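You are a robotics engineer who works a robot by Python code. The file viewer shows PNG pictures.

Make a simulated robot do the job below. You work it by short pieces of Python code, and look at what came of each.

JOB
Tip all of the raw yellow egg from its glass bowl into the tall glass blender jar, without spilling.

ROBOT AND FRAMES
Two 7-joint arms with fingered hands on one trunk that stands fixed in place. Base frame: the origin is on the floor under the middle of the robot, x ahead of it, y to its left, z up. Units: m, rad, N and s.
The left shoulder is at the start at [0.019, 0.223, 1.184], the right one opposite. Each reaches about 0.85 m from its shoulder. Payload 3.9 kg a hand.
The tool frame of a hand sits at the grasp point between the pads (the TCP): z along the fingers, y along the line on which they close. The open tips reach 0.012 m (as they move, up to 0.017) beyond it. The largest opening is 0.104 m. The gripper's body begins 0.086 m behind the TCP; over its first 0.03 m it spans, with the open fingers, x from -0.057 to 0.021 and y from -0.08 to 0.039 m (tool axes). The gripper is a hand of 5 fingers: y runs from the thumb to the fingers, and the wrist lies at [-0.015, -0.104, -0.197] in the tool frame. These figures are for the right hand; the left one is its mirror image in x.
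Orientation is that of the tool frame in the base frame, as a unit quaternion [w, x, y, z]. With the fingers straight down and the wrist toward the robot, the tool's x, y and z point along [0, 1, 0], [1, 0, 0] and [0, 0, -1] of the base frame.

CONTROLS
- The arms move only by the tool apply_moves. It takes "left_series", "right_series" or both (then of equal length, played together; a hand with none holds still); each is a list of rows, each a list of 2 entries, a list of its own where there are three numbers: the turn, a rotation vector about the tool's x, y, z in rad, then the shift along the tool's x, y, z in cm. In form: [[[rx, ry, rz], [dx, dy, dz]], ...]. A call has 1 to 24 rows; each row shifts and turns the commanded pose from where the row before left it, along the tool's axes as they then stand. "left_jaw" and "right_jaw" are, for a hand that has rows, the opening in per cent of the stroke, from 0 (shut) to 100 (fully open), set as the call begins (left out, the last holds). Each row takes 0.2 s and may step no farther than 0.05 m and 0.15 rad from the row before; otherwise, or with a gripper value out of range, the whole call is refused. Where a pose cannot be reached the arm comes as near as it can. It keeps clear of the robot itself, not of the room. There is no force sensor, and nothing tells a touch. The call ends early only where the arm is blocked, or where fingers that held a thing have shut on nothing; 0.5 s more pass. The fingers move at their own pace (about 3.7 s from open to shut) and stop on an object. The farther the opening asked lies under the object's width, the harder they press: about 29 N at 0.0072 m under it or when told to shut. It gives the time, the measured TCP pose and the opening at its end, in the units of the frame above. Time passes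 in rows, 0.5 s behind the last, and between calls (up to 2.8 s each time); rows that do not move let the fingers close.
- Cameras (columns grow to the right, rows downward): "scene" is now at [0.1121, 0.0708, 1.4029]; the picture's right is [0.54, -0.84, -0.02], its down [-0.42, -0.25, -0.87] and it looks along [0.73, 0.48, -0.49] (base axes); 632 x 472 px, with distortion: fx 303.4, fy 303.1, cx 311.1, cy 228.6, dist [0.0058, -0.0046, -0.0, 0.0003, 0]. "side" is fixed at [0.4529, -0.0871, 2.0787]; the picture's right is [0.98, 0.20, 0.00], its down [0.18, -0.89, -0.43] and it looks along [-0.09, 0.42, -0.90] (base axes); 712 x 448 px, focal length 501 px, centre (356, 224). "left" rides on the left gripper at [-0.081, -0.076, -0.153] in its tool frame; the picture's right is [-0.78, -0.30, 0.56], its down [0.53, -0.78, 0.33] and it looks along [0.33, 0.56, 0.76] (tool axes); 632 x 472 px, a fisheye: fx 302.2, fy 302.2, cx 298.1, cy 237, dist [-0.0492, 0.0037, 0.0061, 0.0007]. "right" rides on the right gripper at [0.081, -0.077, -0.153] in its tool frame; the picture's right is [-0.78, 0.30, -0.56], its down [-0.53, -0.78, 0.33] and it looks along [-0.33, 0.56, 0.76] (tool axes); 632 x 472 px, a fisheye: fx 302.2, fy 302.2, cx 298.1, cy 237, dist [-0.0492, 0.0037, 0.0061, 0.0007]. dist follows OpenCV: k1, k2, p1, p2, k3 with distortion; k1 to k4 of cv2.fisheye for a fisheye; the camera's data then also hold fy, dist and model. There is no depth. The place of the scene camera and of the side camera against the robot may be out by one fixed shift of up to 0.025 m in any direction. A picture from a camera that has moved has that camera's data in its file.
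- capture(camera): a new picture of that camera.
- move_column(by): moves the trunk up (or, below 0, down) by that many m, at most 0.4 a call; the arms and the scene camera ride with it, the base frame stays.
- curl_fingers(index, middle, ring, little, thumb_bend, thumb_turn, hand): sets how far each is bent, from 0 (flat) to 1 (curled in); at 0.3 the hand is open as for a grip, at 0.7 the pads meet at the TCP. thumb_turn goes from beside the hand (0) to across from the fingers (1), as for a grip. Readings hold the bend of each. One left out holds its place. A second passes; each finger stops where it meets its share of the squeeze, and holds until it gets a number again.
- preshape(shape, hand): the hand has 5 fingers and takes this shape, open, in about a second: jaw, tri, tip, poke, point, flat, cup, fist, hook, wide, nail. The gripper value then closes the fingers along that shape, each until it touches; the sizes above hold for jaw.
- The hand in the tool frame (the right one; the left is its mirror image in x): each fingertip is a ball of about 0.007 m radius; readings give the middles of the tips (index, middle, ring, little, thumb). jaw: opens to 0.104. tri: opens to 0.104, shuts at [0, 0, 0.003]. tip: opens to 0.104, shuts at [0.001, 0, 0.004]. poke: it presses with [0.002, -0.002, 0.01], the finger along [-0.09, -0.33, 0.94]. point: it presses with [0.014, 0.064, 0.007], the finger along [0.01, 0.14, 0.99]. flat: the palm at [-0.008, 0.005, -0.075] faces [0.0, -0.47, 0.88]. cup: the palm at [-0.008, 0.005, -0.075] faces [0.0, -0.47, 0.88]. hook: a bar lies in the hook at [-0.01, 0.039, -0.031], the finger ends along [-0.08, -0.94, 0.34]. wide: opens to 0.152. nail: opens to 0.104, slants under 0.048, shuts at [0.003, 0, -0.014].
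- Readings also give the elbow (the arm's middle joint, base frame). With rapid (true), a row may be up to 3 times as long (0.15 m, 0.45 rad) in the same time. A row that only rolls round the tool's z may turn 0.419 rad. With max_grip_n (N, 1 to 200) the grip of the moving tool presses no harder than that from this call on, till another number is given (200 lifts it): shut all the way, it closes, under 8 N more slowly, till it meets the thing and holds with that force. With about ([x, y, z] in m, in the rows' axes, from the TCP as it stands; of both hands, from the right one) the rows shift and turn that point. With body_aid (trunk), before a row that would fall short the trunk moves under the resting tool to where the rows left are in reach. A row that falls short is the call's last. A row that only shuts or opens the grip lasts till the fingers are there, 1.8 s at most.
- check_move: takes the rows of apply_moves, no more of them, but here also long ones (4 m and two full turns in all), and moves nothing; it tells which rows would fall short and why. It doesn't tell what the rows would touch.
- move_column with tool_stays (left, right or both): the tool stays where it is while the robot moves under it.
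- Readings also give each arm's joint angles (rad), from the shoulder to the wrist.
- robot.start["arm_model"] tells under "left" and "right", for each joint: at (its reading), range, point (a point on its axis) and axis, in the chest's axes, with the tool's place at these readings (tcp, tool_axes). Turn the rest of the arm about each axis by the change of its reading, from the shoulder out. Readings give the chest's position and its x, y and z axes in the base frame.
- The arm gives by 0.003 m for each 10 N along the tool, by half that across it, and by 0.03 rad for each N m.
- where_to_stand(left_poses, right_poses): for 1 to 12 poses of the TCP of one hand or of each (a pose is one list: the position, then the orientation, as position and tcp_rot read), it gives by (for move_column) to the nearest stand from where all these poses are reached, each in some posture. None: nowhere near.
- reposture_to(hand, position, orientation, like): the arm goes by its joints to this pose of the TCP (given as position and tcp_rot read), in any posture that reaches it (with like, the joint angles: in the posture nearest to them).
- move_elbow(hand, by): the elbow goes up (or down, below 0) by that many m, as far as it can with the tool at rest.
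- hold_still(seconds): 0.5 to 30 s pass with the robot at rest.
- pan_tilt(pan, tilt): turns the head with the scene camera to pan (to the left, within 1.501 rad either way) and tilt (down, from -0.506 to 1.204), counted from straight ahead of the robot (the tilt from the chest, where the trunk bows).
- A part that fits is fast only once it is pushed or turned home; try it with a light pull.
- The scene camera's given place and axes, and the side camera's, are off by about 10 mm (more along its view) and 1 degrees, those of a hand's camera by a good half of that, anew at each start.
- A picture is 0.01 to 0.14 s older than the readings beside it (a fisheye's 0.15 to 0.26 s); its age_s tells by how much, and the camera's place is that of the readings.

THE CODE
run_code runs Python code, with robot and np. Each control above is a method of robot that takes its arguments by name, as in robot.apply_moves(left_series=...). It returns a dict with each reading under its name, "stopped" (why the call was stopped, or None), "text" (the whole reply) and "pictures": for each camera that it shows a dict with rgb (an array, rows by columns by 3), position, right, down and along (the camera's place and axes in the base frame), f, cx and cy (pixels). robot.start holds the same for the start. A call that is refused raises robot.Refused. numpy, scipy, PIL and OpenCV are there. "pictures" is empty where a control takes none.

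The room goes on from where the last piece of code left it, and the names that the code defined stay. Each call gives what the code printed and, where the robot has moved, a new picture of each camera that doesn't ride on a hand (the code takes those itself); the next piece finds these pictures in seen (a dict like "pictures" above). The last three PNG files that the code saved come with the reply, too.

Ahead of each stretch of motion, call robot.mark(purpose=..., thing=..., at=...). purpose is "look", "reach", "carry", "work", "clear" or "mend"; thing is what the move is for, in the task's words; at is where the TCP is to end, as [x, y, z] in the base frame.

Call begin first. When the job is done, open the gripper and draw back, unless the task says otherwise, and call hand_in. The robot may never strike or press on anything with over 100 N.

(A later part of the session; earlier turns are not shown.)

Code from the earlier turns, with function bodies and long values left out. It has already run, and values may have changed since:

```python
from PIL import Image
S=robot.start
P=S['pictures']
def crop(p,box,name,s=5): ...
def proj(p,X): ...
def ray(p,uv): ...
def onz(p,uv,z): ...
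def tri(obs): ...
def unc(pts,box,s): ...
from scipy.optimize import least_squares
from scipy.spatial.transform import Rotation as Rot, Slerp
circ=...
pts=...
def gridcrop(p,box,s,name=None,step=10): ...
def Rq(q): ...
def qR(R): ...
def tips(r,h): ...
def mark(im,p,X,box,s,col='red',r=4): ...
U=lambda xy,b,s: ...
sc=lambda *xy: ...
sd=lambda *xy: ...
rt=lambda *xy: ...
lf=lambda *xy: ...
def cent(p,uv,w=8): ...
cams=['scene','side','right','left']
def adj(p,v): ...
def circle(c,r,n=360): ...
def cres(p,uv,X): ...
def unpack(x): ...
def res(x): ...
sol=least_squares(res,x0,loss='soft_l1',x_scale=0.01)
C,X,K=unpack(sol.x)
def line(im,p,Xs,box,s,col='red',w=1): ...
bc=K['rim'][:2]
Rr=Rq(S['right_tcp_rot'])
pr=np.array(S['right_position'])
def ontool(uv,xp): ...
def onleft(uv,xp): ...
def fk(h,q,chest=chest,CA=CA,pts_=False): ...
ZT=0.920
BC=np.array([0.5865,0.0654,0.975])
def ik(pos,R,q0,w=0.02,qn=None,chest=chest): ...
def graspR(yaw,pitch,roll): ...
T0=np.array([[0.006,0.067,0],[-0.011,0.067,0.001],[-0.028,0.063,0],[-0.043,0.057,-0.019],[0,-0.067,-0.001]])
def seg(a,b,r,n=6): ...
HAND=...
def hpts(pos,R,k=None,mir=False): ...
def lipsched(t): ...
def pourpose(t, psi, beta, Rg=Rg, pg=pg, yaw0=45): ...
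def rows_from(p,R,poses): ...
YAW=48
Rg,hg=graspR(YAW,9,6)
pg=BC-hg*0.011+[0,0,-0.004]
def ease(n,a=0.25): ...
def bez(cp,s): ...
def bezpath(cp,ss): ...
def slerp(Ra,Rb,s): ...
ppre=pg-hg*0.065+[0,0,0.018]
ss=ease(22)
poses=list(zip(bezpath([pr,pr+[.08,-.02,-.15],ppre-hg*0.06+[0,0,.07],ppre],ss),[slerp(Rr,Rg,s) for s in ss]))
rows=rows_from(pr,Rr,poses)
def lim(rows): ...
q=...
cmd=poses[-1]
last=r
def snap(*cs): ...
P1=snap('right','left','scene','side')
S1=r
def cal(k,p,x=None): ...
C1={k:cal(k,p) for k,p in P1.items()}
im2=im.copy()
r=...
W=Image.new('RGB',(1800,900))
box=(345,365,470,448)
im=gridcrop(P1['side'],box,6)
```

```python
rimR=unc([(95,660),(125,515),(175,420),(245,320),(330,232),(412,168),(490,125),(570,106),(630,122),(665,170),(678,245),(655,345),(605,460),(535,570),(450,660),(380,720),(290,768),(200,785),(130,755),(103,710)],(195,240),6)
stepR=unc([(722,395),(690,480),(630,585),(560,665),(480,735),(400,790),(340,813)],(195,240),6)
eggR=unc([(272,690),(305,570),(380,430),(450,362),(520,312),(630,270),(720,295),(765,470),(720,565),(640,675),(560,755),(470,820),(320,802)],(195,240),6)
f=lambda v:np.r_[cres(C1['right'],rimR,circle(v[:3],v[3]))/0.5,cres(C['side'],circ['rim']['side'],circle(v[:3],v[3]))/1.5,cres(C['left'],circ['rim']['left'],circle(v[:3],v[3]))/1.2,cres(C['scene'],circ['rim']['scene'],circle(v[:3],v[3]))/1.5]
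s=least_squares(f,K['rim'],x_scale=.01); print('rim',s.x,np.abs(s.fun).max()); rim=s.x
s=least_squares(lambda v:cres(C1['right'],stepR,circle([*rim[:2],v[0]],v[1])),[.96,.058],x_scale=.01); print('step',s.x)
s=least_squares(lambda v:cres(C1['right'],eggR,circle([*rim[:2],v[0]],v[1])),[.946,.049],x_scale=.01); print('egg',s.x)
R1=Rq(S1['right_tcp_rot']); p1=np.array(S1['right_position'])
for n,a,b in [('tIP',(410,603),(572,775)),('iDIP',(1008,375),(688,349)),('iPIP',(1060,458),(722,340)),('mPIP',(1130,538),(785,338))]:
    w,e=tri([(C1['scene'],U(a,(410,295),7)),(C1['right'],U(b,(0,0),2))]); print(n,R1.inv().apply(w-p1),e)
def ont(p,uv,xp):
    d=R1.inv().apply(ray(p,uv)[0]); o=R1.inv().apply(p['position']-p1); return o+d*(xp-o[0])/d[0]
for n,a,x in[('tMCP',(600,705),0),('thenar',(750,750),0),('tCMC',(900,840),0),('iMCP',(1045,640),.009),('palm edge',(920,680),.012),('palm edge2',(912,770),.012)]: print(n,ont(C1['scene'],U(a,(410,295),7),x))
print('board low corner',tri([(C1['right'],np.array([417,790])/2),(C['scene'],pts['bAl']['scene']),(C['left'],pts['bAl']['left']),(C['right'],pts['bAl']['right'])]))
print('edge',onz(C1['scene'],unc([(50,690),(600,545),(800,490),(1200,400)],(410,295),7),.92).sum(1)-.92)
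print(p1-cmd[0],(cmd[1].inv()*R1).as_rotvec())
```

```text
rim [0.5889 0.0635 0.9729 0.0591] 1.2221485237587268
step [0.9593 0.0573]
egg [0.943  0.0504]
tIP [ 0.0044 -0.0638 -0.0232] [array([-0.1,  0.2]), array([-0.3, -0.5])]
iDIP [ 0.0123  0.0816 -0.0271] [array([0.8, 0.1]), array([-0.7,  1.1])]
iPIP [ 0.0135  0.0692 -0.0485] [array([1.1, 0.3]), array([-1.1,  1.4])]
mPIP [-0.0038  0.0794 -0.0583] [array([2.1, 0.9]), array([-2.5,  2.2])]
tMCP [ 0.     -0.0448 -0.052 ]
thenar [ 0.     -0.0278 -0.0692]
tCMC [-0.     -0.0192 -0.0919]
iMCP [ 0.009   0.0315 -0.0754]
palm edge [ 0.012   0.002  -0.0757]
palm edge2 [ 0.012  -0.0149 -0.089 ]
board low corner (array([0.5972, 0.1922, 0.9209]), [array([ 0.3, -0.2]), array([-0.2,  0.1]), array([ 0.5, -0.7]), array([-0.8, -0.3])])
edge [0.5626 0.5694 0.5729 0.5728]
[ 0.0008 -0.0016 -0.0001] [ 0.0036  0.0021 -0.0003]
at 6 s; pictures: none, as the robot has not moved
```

```python
BC=np.array([0.5887,0.0637,0.974])
yg=np.cross(hg,[0,0,1.])
pg=BC-hg*0.008-yg*0.011; pg[2]=0.9685
bias=np.array([0.0006,-0.0013,0])
def go(poses,**kw):
    global cmd,last
    rows=rows_from(cmd[0],cmd[1],poses); r=robot.apply_moves(right_series=rows,**kw); cmd=(np.array(poses[-1][0]),poses[-1][1]); last=r; show(r); return r
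def show(r):
    print('\n'.join(l for l in r['text'].split('\n') if not l.startswith(('left_','chest axes','head','trunk'))),'| stopped:',r['stopped'])
tgt=pg-bias
go([(p,Rg) for p in bezpath([cmd[0],tgt-hg*0.025,tgt],ease(8,0.4))])
P2=snap('right','left','scene','side'); S2=last; C2={k:cal(k,p) for k,p in P2.items()}
def views(Pn,Sn,circs,bs=(400,280,560,430),br=(230,170,450,450),bl=(420,140,520,230),bd=(365,355,475,448)):
    Cn={k:cal(k,p) for k,p in Pn.items()}
    def one(k,box,s):
        im=gridcrop(Pn[k],box,s)
        for c in circs: line(im,Cn[k],c,box,s)
        mark(im,Cn[k],tips(Sn,'right'),box,s); return im
    one('right',br,4).save('a.png'); one('scene',bs,7).save('b.png')
    a=one('left',bl,7); b=one('side',bd,7); W=Image.new('RGB',(a.width+b.width,max(a.height,b.height))); W.paste(a,(0,0)); W.paste(b,(a.width,0)); W.save('c.png')
views(P2,S2,[circle(rim[:3],rim[3])])
```

```text
time_s: 8.4
right_position: [0.576, 0.0632, 0.9692]
right_tcp_rot: [-0.227, 0.679, 0.34, 0.609]
right_gripper_width: 0.152
right_shape: wide
right_bend: [0.14, 0.16, 0.13, 0.0, 0.0, 1.0]
right_fingertips: [[0.006, 0.0825, -0.0144], [-0.011, 0.083, -0.0139], [-0.0283, 0.083, -0.0168], [-0.0455, 0.0768, -0.0364], [0.0001, -0.0837, -0.0151]]
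right_joint angles: [0.674, 0.213, -1.079, 1.651, -0.688, -0.958, 2.677]
right_elbow: [0.2214, -0.2756, 0.9317]
right joints allow a turn about the tool's z of: [2.094, -5.934]
chest position: [-0.0206, 0.0024, 1.1848] | stopped: None
at 8 s; pictures: scene, side, a.png, b.png, c.png
```

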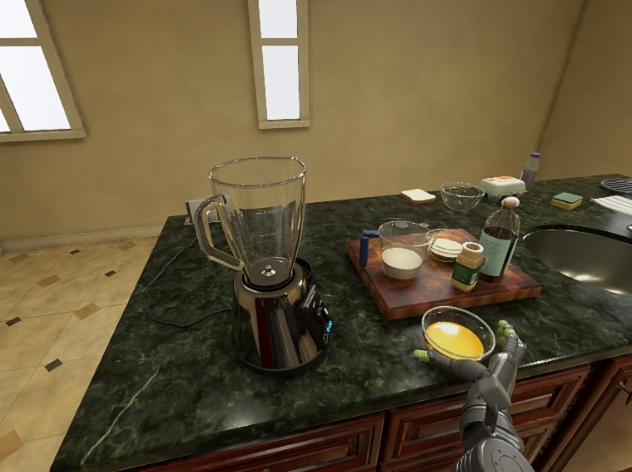

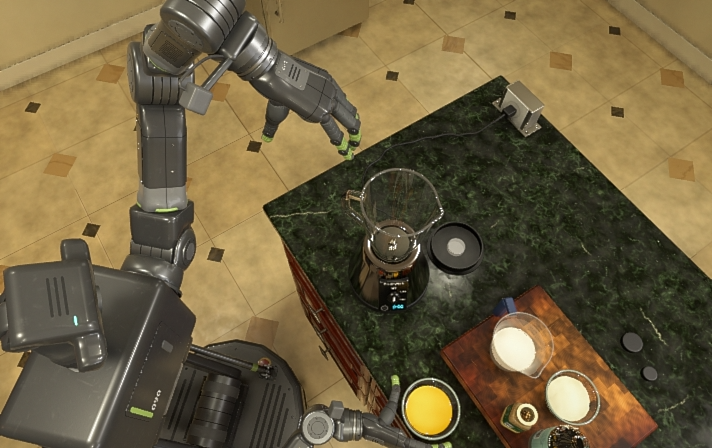

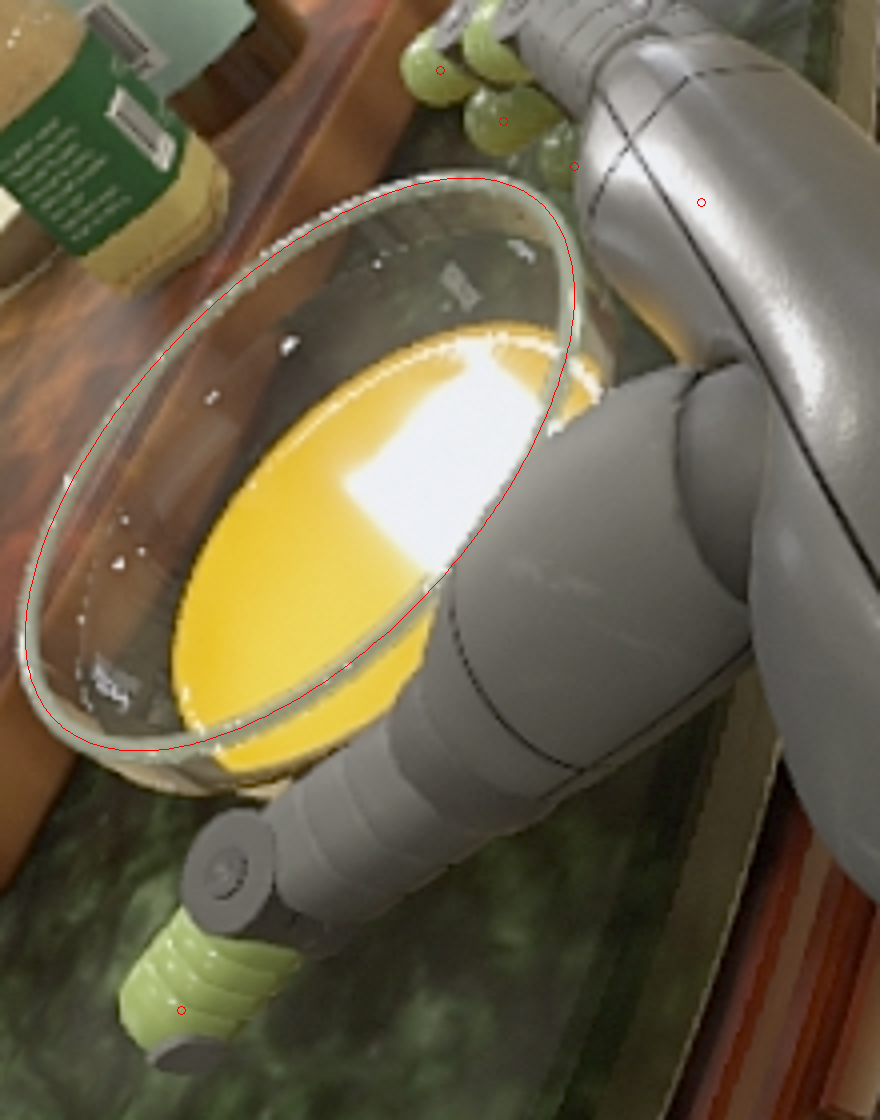

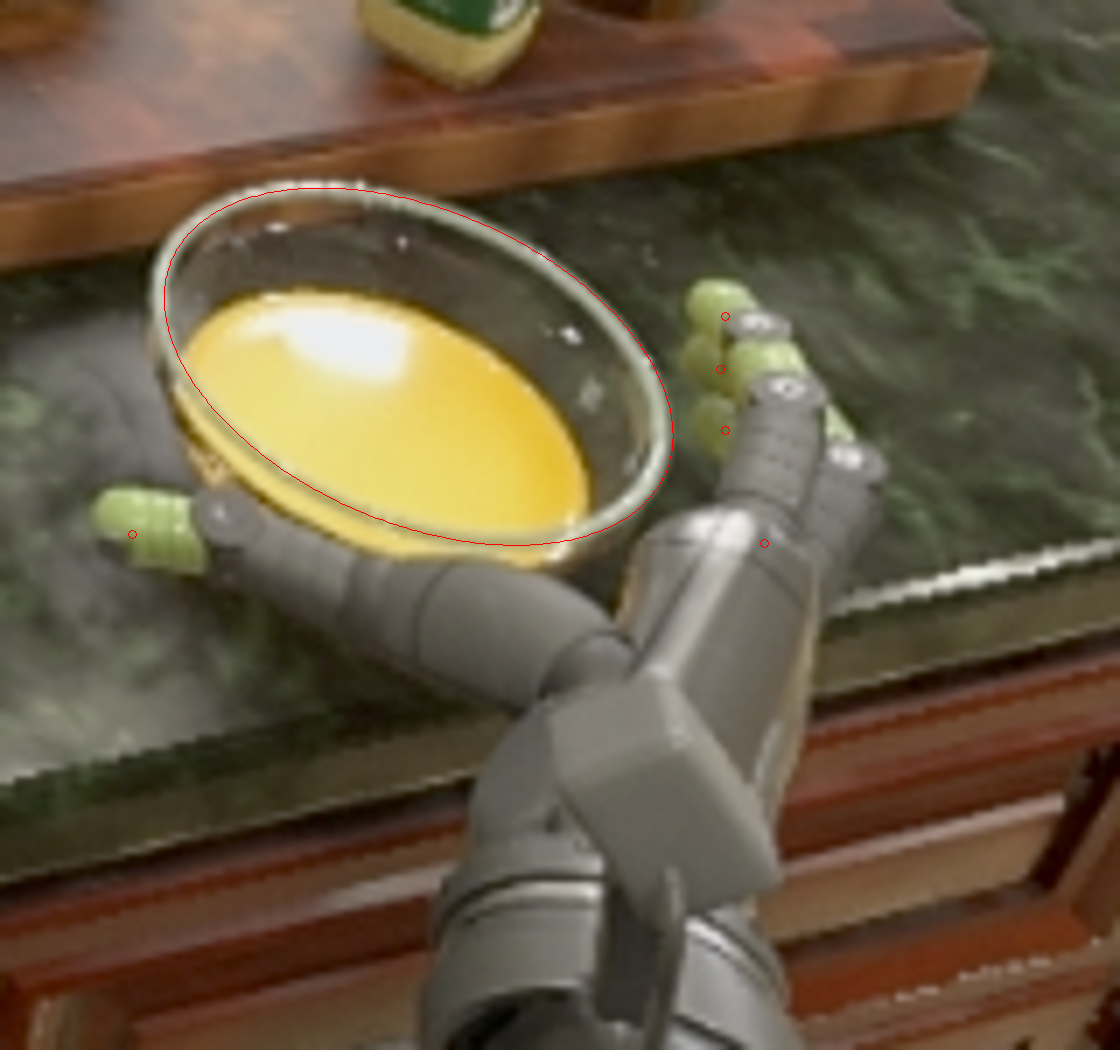

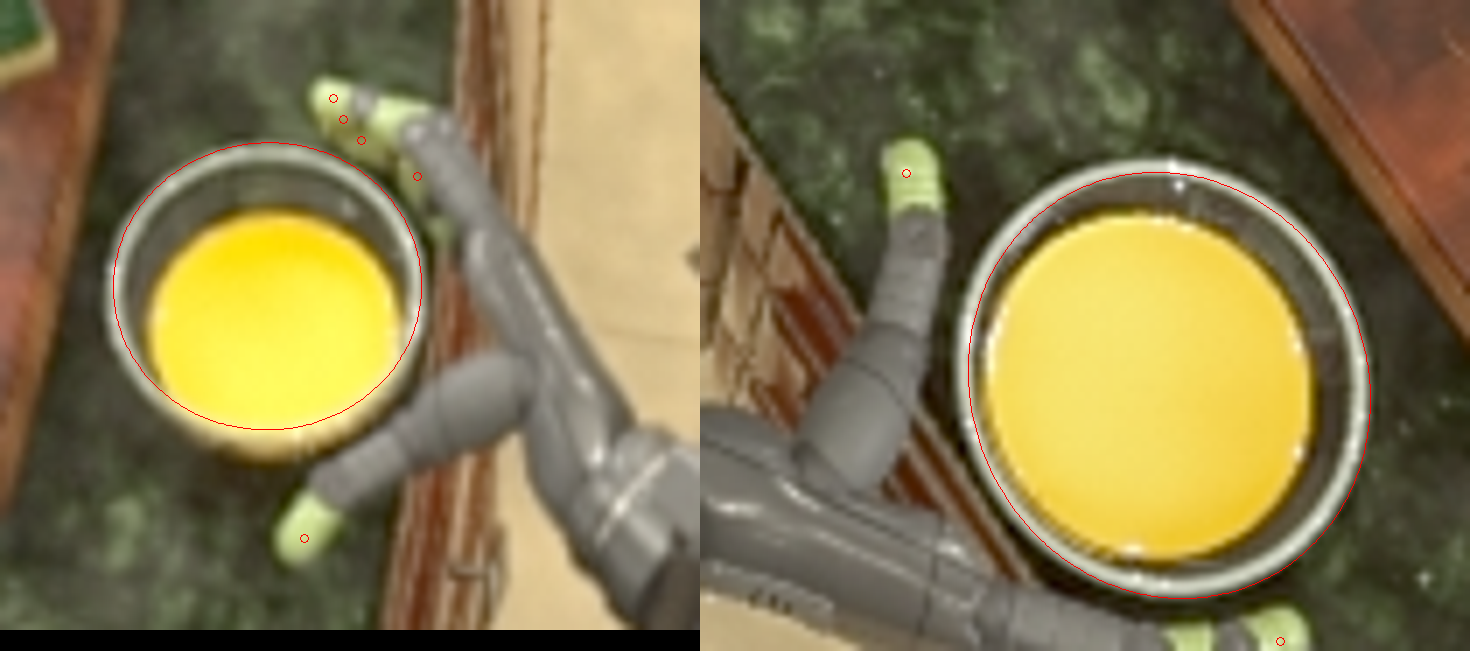

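```python
r=robot.curl_fingers(hand='right',index=0.19,middle=0.19,ring=0.21,little=0.22,thumb_bend=0.25,thumb_turn=0.97); show(r); last=r
P3=snap('right','left','scene','side'); S3=r
views(P3,S3,[circle(rim[:3],rim[3])])
T=tips(r,'right'); print(T[:,2],np.linalg.norm(T[:,:2]-BC[:2],axis=1),np.degrees(np.arctan2(-(T-BC)@hg,np.abs((T-BC)@yg))))
```

```text
time_s: 9.6
right_position: [0.5759, 0.0634, 0.969]
right_tcp_rot: [-0.226, 0.68, 0.339, 0.61]
right_gripper_width: 0.1204
right_shape: fingers
right_bend: [0.2, 0.2, 0.21, 0.22, 0.25, 0.94]
right_fingertips: [[0.0085, 0.0709, -0.0036], [-0.0115, 0.0765, 0.0], [-0.0296, 0.0719, -0.0047], [-0.0456, 0.0627, -0.0233], [0.0051, -0.0646, -0.0003]]
right_joint angles: [0.674, 0.213, -1.079, 1.651, -0.688, -0.958, 2.677]
right_elbow: [0.2214, -0.2756, 0.9317]
chest position: [-0.022, 0.0019, 1.1845] | stopped: None
[0.9854 0.9658 0.9483 0.9345 0.9672] [0.0613 0.0688 0.0677 0.0694 0.0745] [10.6202  9.0841 15.6861 34.3186  6.1985]
at 10 s; pictures: scene, side, a.png, b.png, c.png
```

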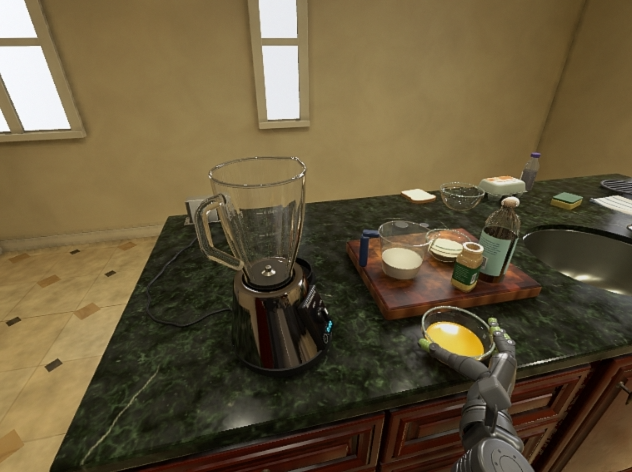

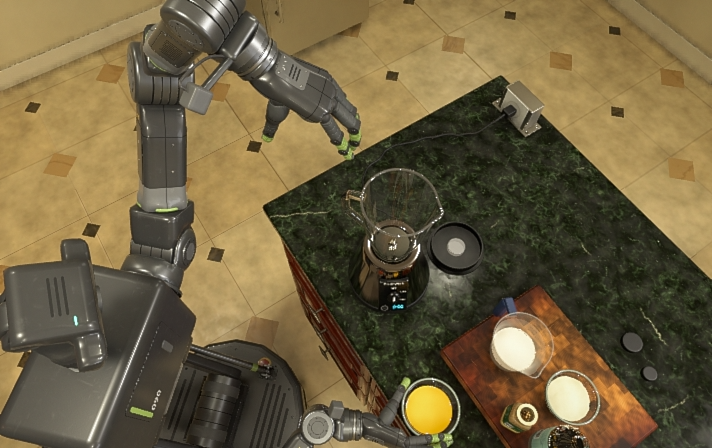

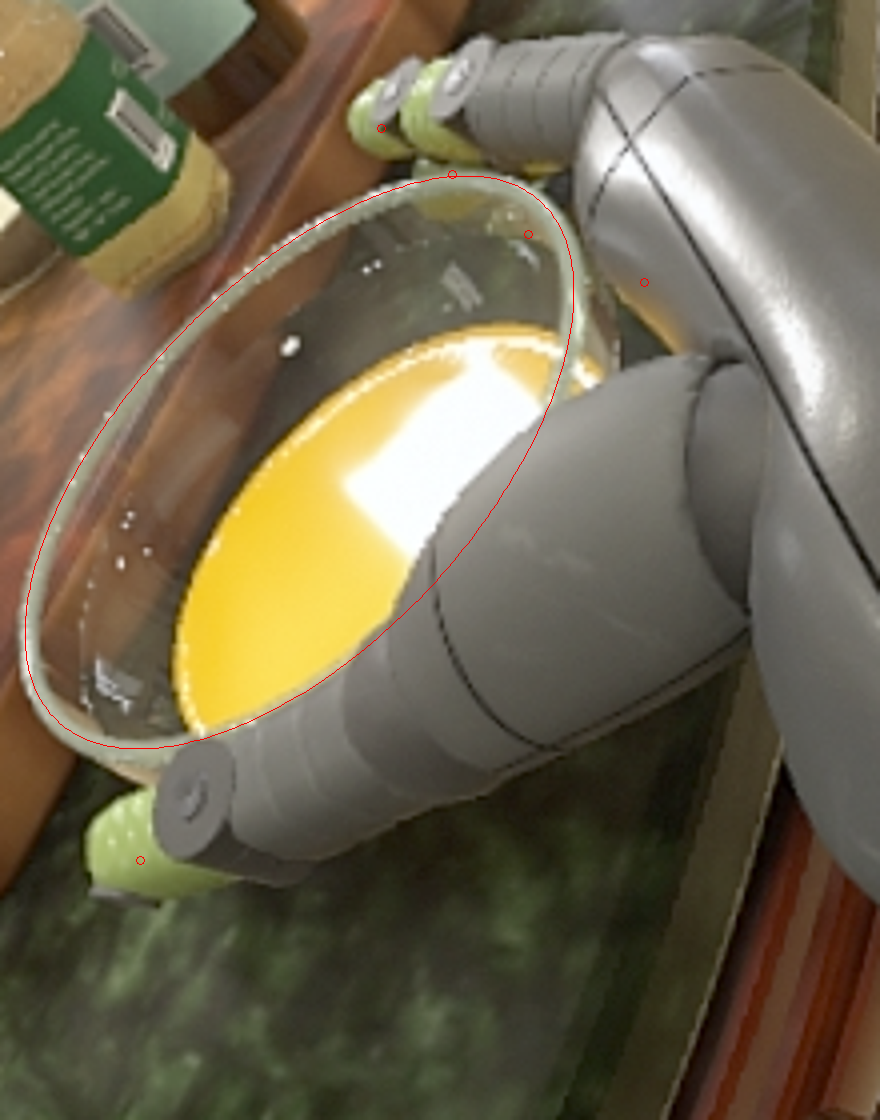

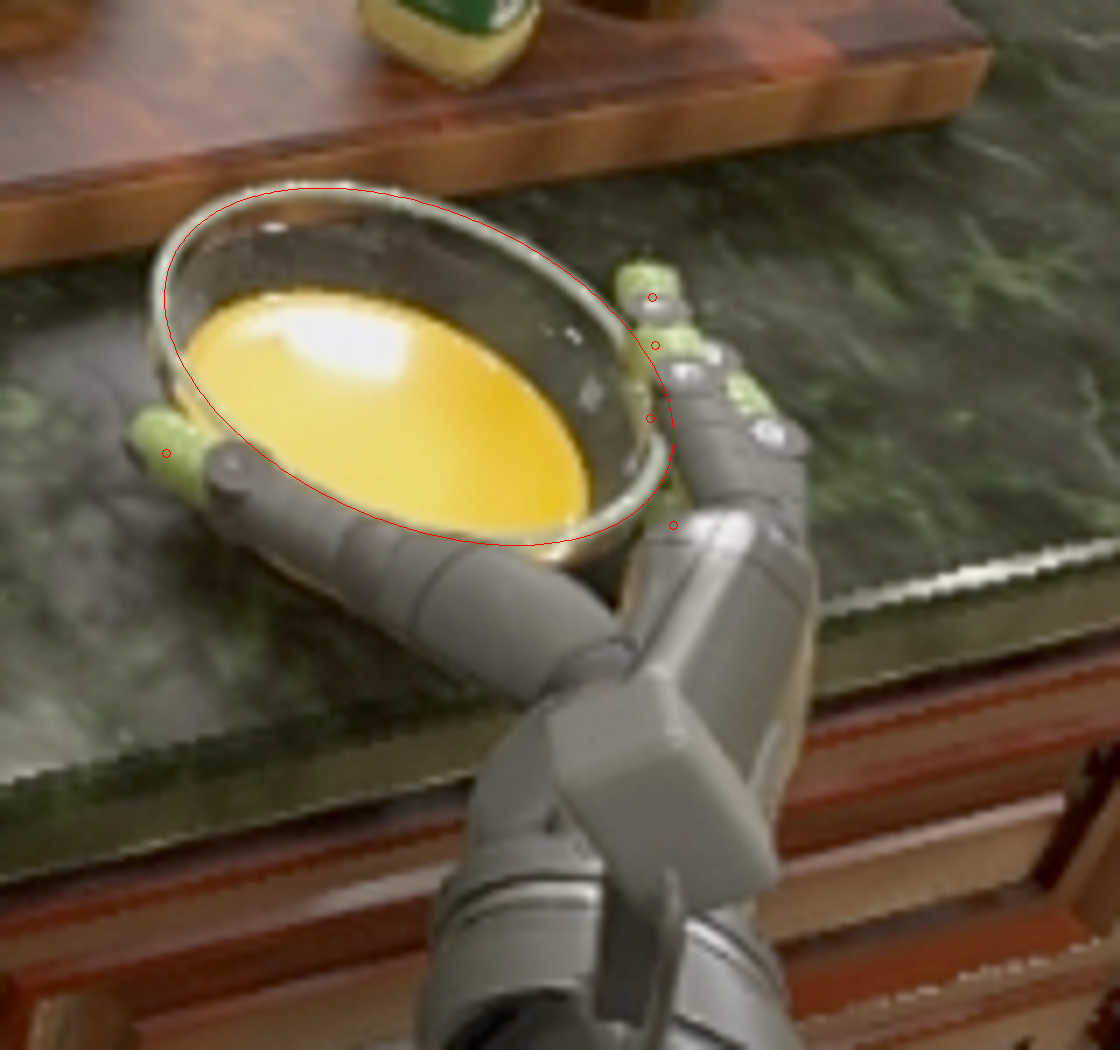

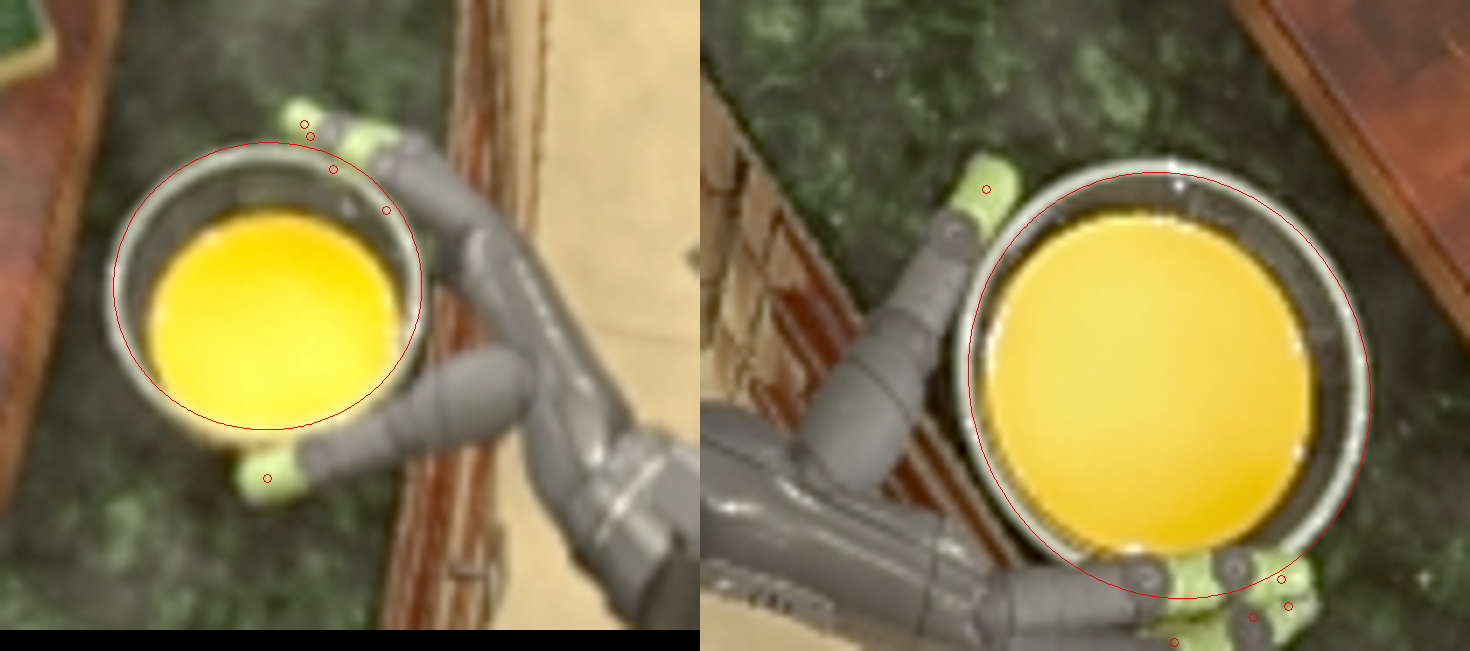

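```python
r=robot.curl_fingers(hand='right',middle=0.31,ring=0.36,little=0.30,thumb_bend=0.39,thumb_turn=0.97); show(r); last=r
P4=snap('right','left','scene','side'); S4=r
views(P4,S4,[circle(rim[:3],rim[3])])
T=tips(r,'right'); print(T[:,2],np.linalg.norm(T[:,:2]-BC[:2],axis=1),np.degrees(np.arctan2(-(T-BC)@hg,np.abs((T-BC)@yg))))
```

```text
time_s: 10.6
right_position: [0.5761, 0.0629, 0.9689]
right_tcp_rot: [-0.225, 0.679, 0.34, 0.61]
right_gripper_width: 0.1153
right_shape: fingers
right_bend: [0.21, 0.26, 0.33, 0.3, 0.38, 0.95]
right_fingertips: [[0.008, 0.07, -0.0033], [-0.0119, 0.0664, 0.0043], [-0.0281, 0.0567, 0.0], [-0.0428, 0.0574, -0.0187], [0.0063, -0.0596, -0.0004]]
right_joint angles: [0.674, 0.213, -1.08, 1.651, -0.689, -0.958, 2.679]
right_elbow: [0.2214, -0.2756, 0.9317]
chest position: [-0.0219, 0.0016, 1.1845] | stopped: None
[0.9849 0.9638 0.9475 0.936  0.9686] [0.0609 0.0589 0.0523 0.0627 0.0693] [10.6523  6.649  15.0131 33.1912  6.8539]
at 11 s; pictures: scene, side, a.png, b.png, c.png
```

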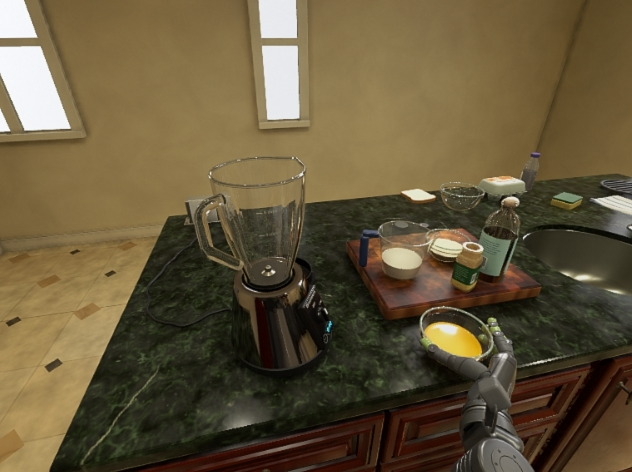

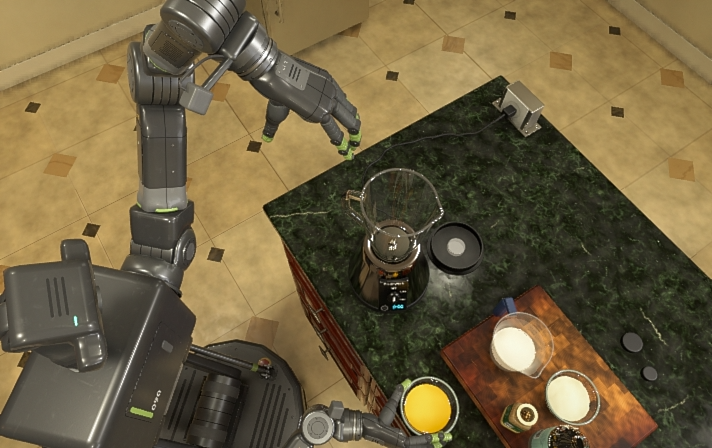

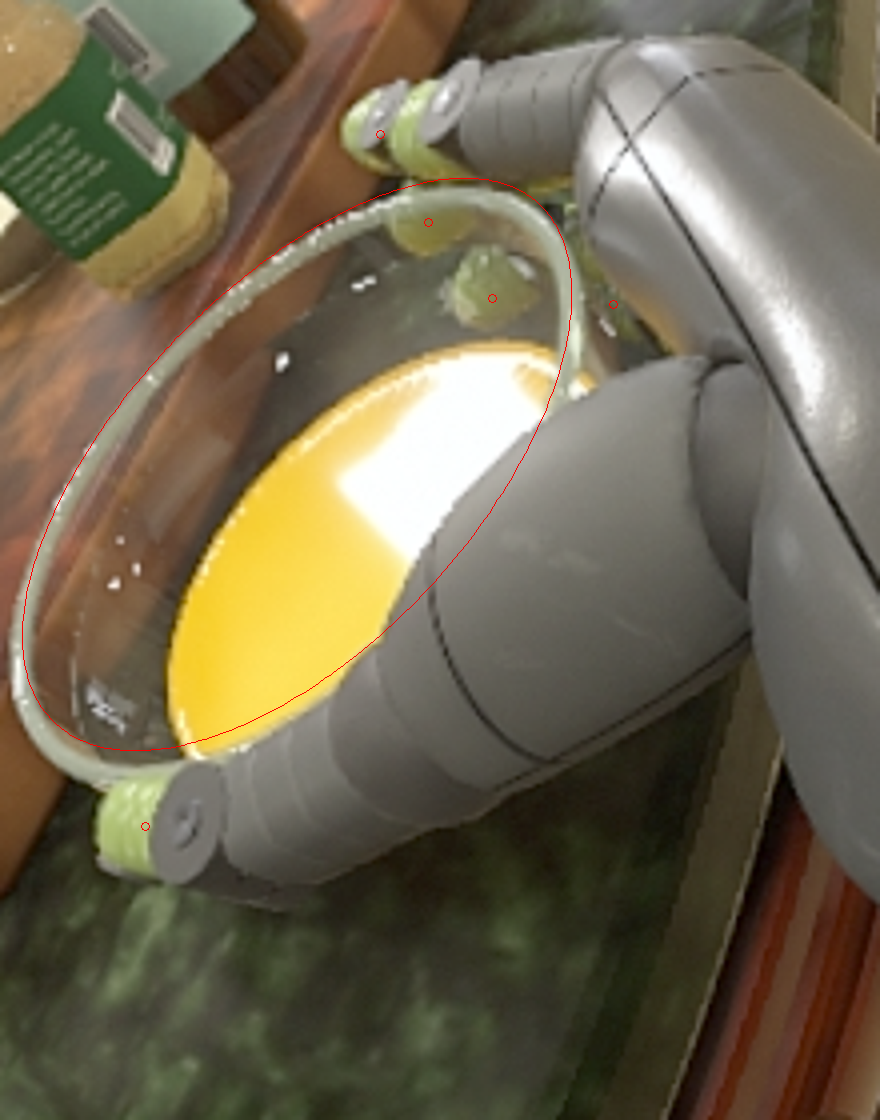

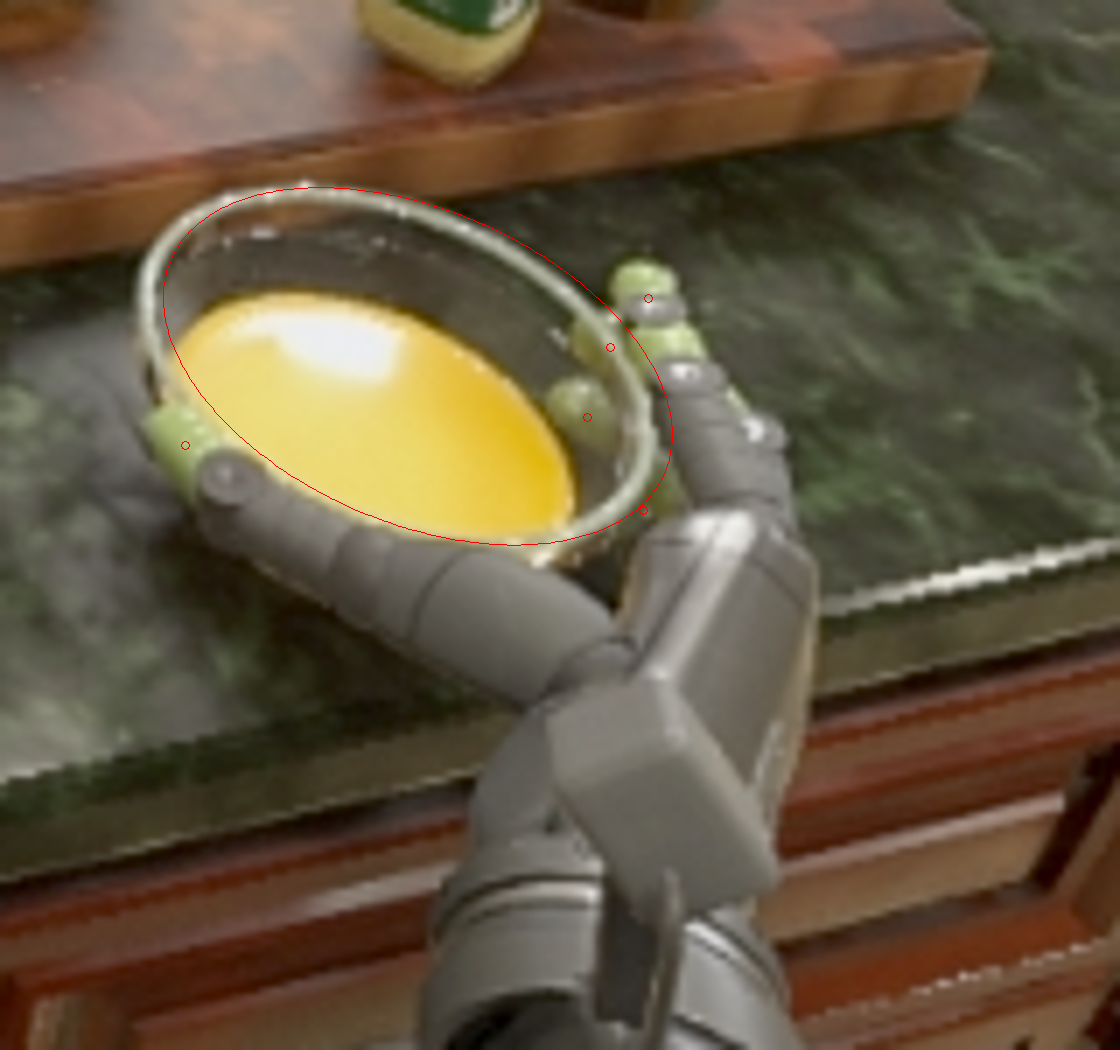

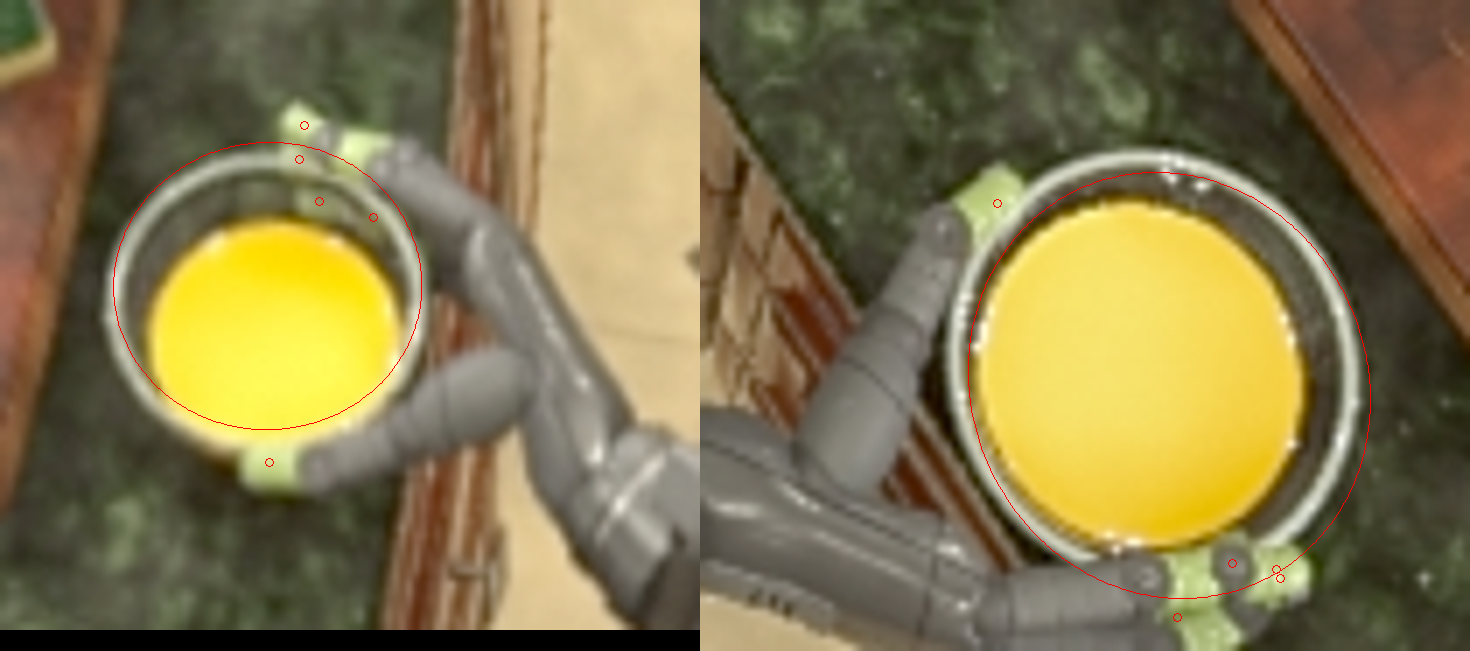

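```python
r=robot.curl_fingers(hand='right',middle=0.34,ring=0.42,little=0.42,thumb_bend=0.46); show(r); last=r
P5=snap('right','left','scene','side'); S5=r
views(P5,S5,[circle(rim[:3],rim[3])])
T=tips(r,'right'); print(T[:,2],np.linalg.norm(T[:,:2]-BC[:2],axis=1),np.degrees(np.arctan2(-(T-BC)@hg,np.abs((T-BC)@yg))))
```

```text
time_s: 11.5
right_position: [0.576, 0.0646, 0.9709]
right_tcp_rot: [-0.228, 0.679, 0.339, 0.61]
right_gripper_width: 0.1157
right_shape: fingers
right_bend: [0.21, 0.26, 0.33, 0.42, 0.38, 0.96]
right_fingertips: [[0.008, 0.07, -0.0033], [-0.0117, 0.066, 0.0033], [-0.0284, 0.0558, -0.0006], [-0.043, 0.0453, -0.0136], [0.0017, -0.0602, 0.0008]]
right_joint angles: [0.674, 0.213, -1.079, 1.655, -0.684, -0.958, 2.679]
right_elbow: [0.2214, -0.2756, 0.9317]
chest position: [-0.0224, 0.0018, 1.1845] | stopped: None
[0.9865 0.9658 0.9489 0.9354 0.9662] [0.0595 0.0572 0.05   0.0481 0.0704] [ 9.6046  6.4399 14.8405 35.4256  5.4794]
at 12 s; pictures: scene, side, a.png, b.png, c.png
```

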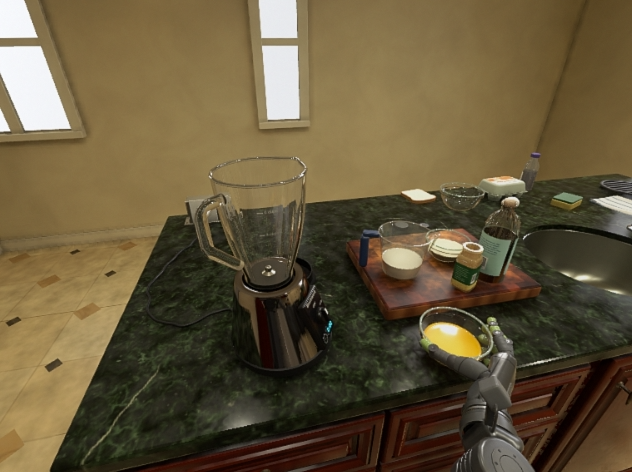

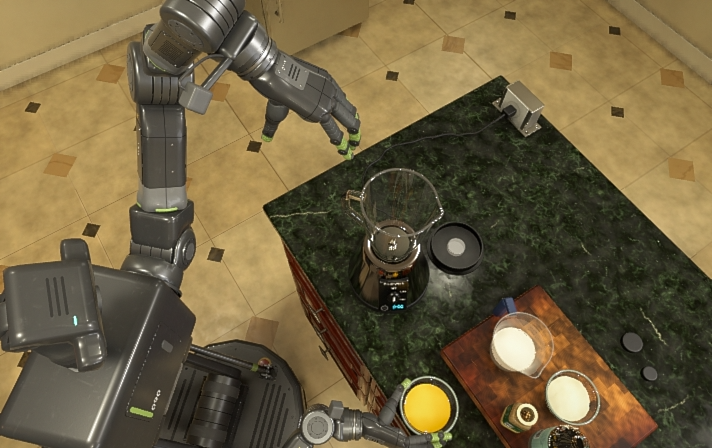

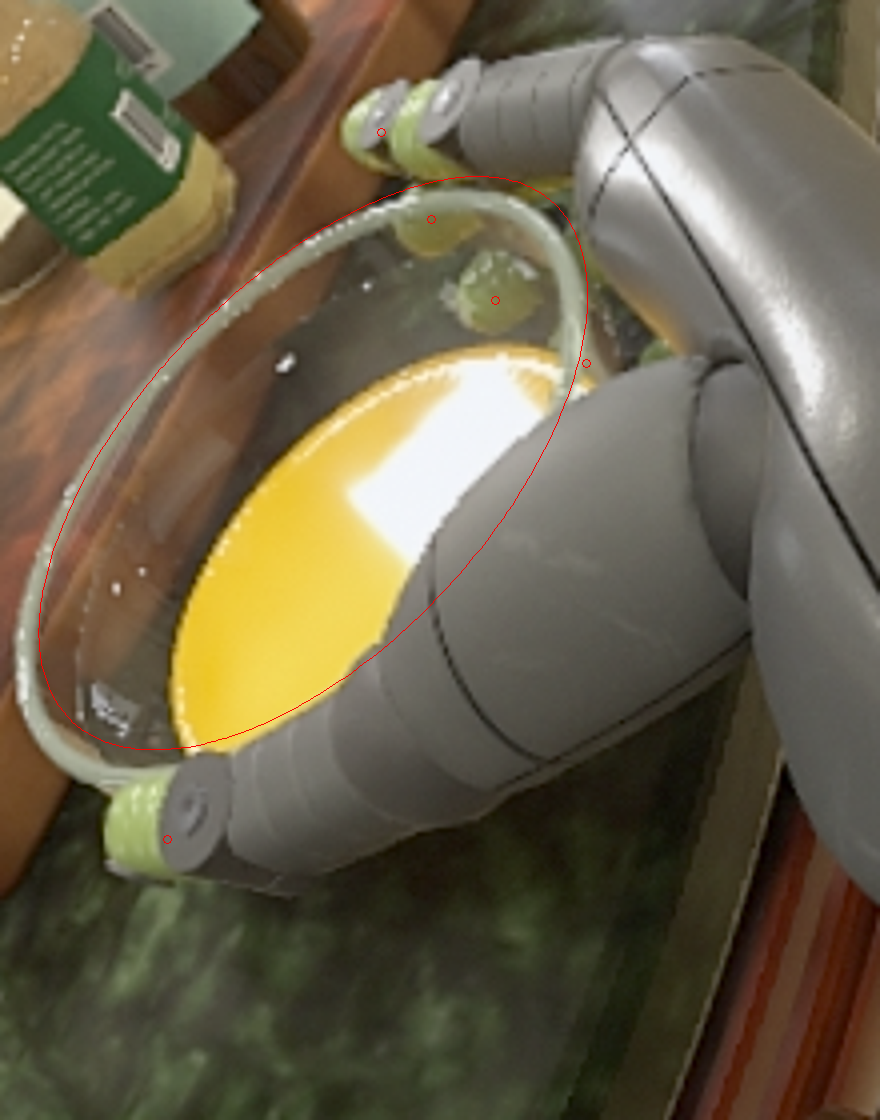

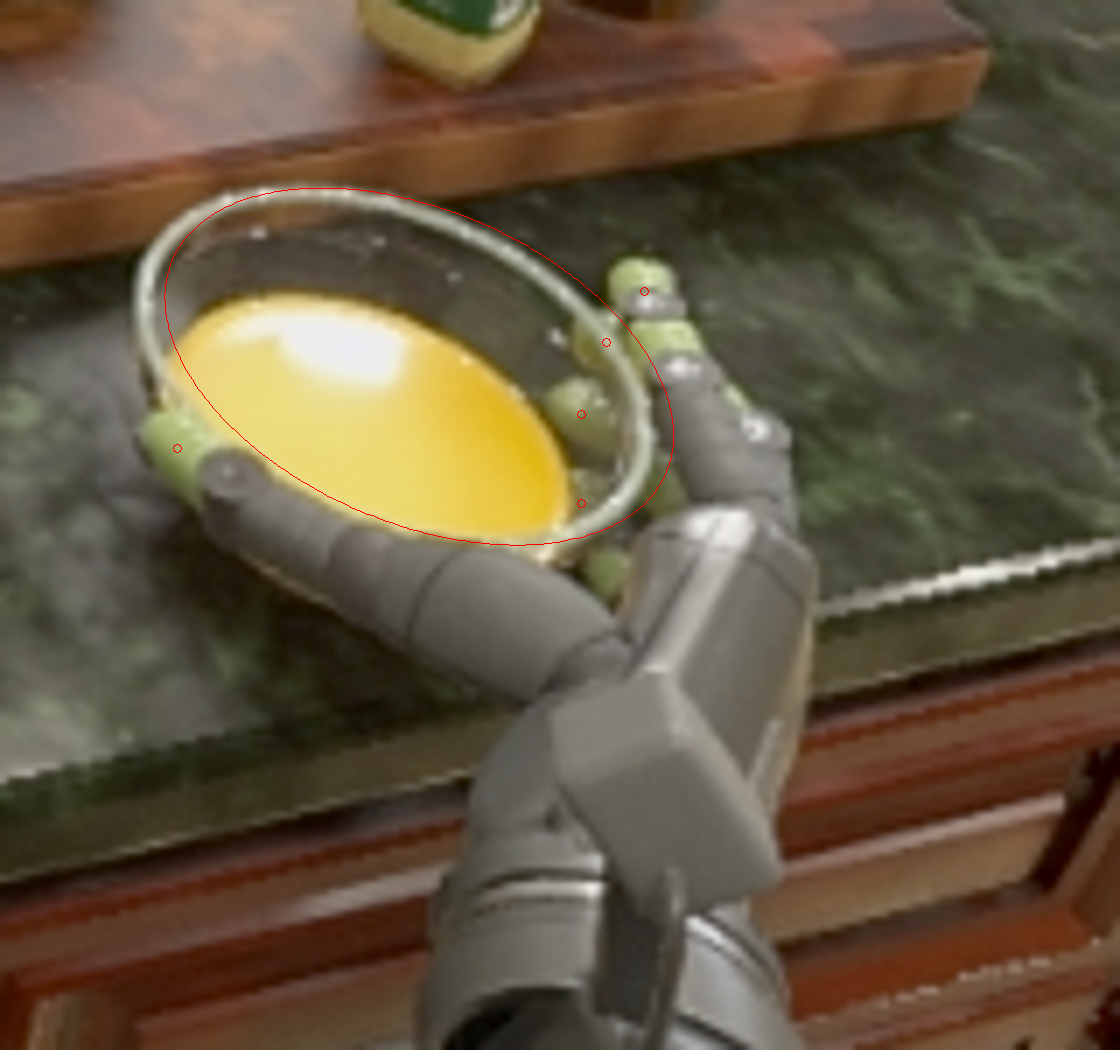

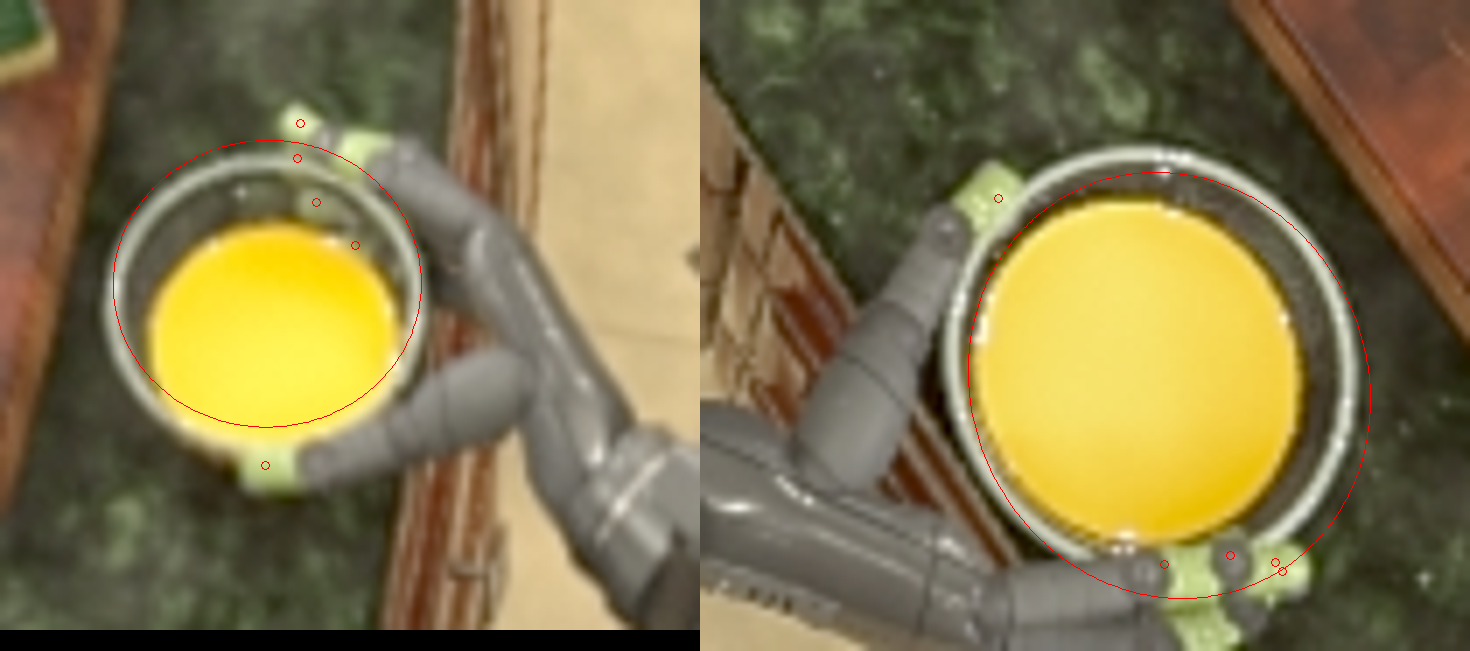

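```python
robot.mark(purpose='carry',thing='glass bowl of egg',at=[0.52,0.29,1.325])
cmd_g=cmd
go([(cmd_g[0]+np.array([0,0,0.025])*s,Rg) for s in ease(6,0.45)])
P6=snap('right','left','scene','side'); S6=last
views(P6,S6,[circle(rim[:3]-yg*0.005+[0,0,0.025],rim[3])])
```

```text
time_s: 13.2
right_position: [0.5771, 0.0619, 0.9952]
right_tcp_rot: [-0.225, 0.681, 0.34, 0.609]
right_gripper_width: 0.1172
right_shape: fingers
right_bend: [0.21, 0.26, 0.33, 0.38, 0.36, 0.98]
right_fingertips: [[0.008, 0.07, -0.0033], [-0.0117, 0.066, 0.0033], [-0.0301, 0.057, -0.0014], [-0.0438, 0.0503, -0.0151], [-0.0033, -0.0606, 0.0006]]
right_joint angles: [0.698, 0.213, -1.054, 1.709, -0.618, -0.997, 2.602]
right_elbow: [0.2283, -0.2756, 0.9351]
right joints allow a turn about the tool's z of: [2.094, -4.538]
chest position: [-0.0216, 0.0019, 1.1845] | stopped: None
at 13 s; pictures: scene, side, a.png, b.png, c.png
```

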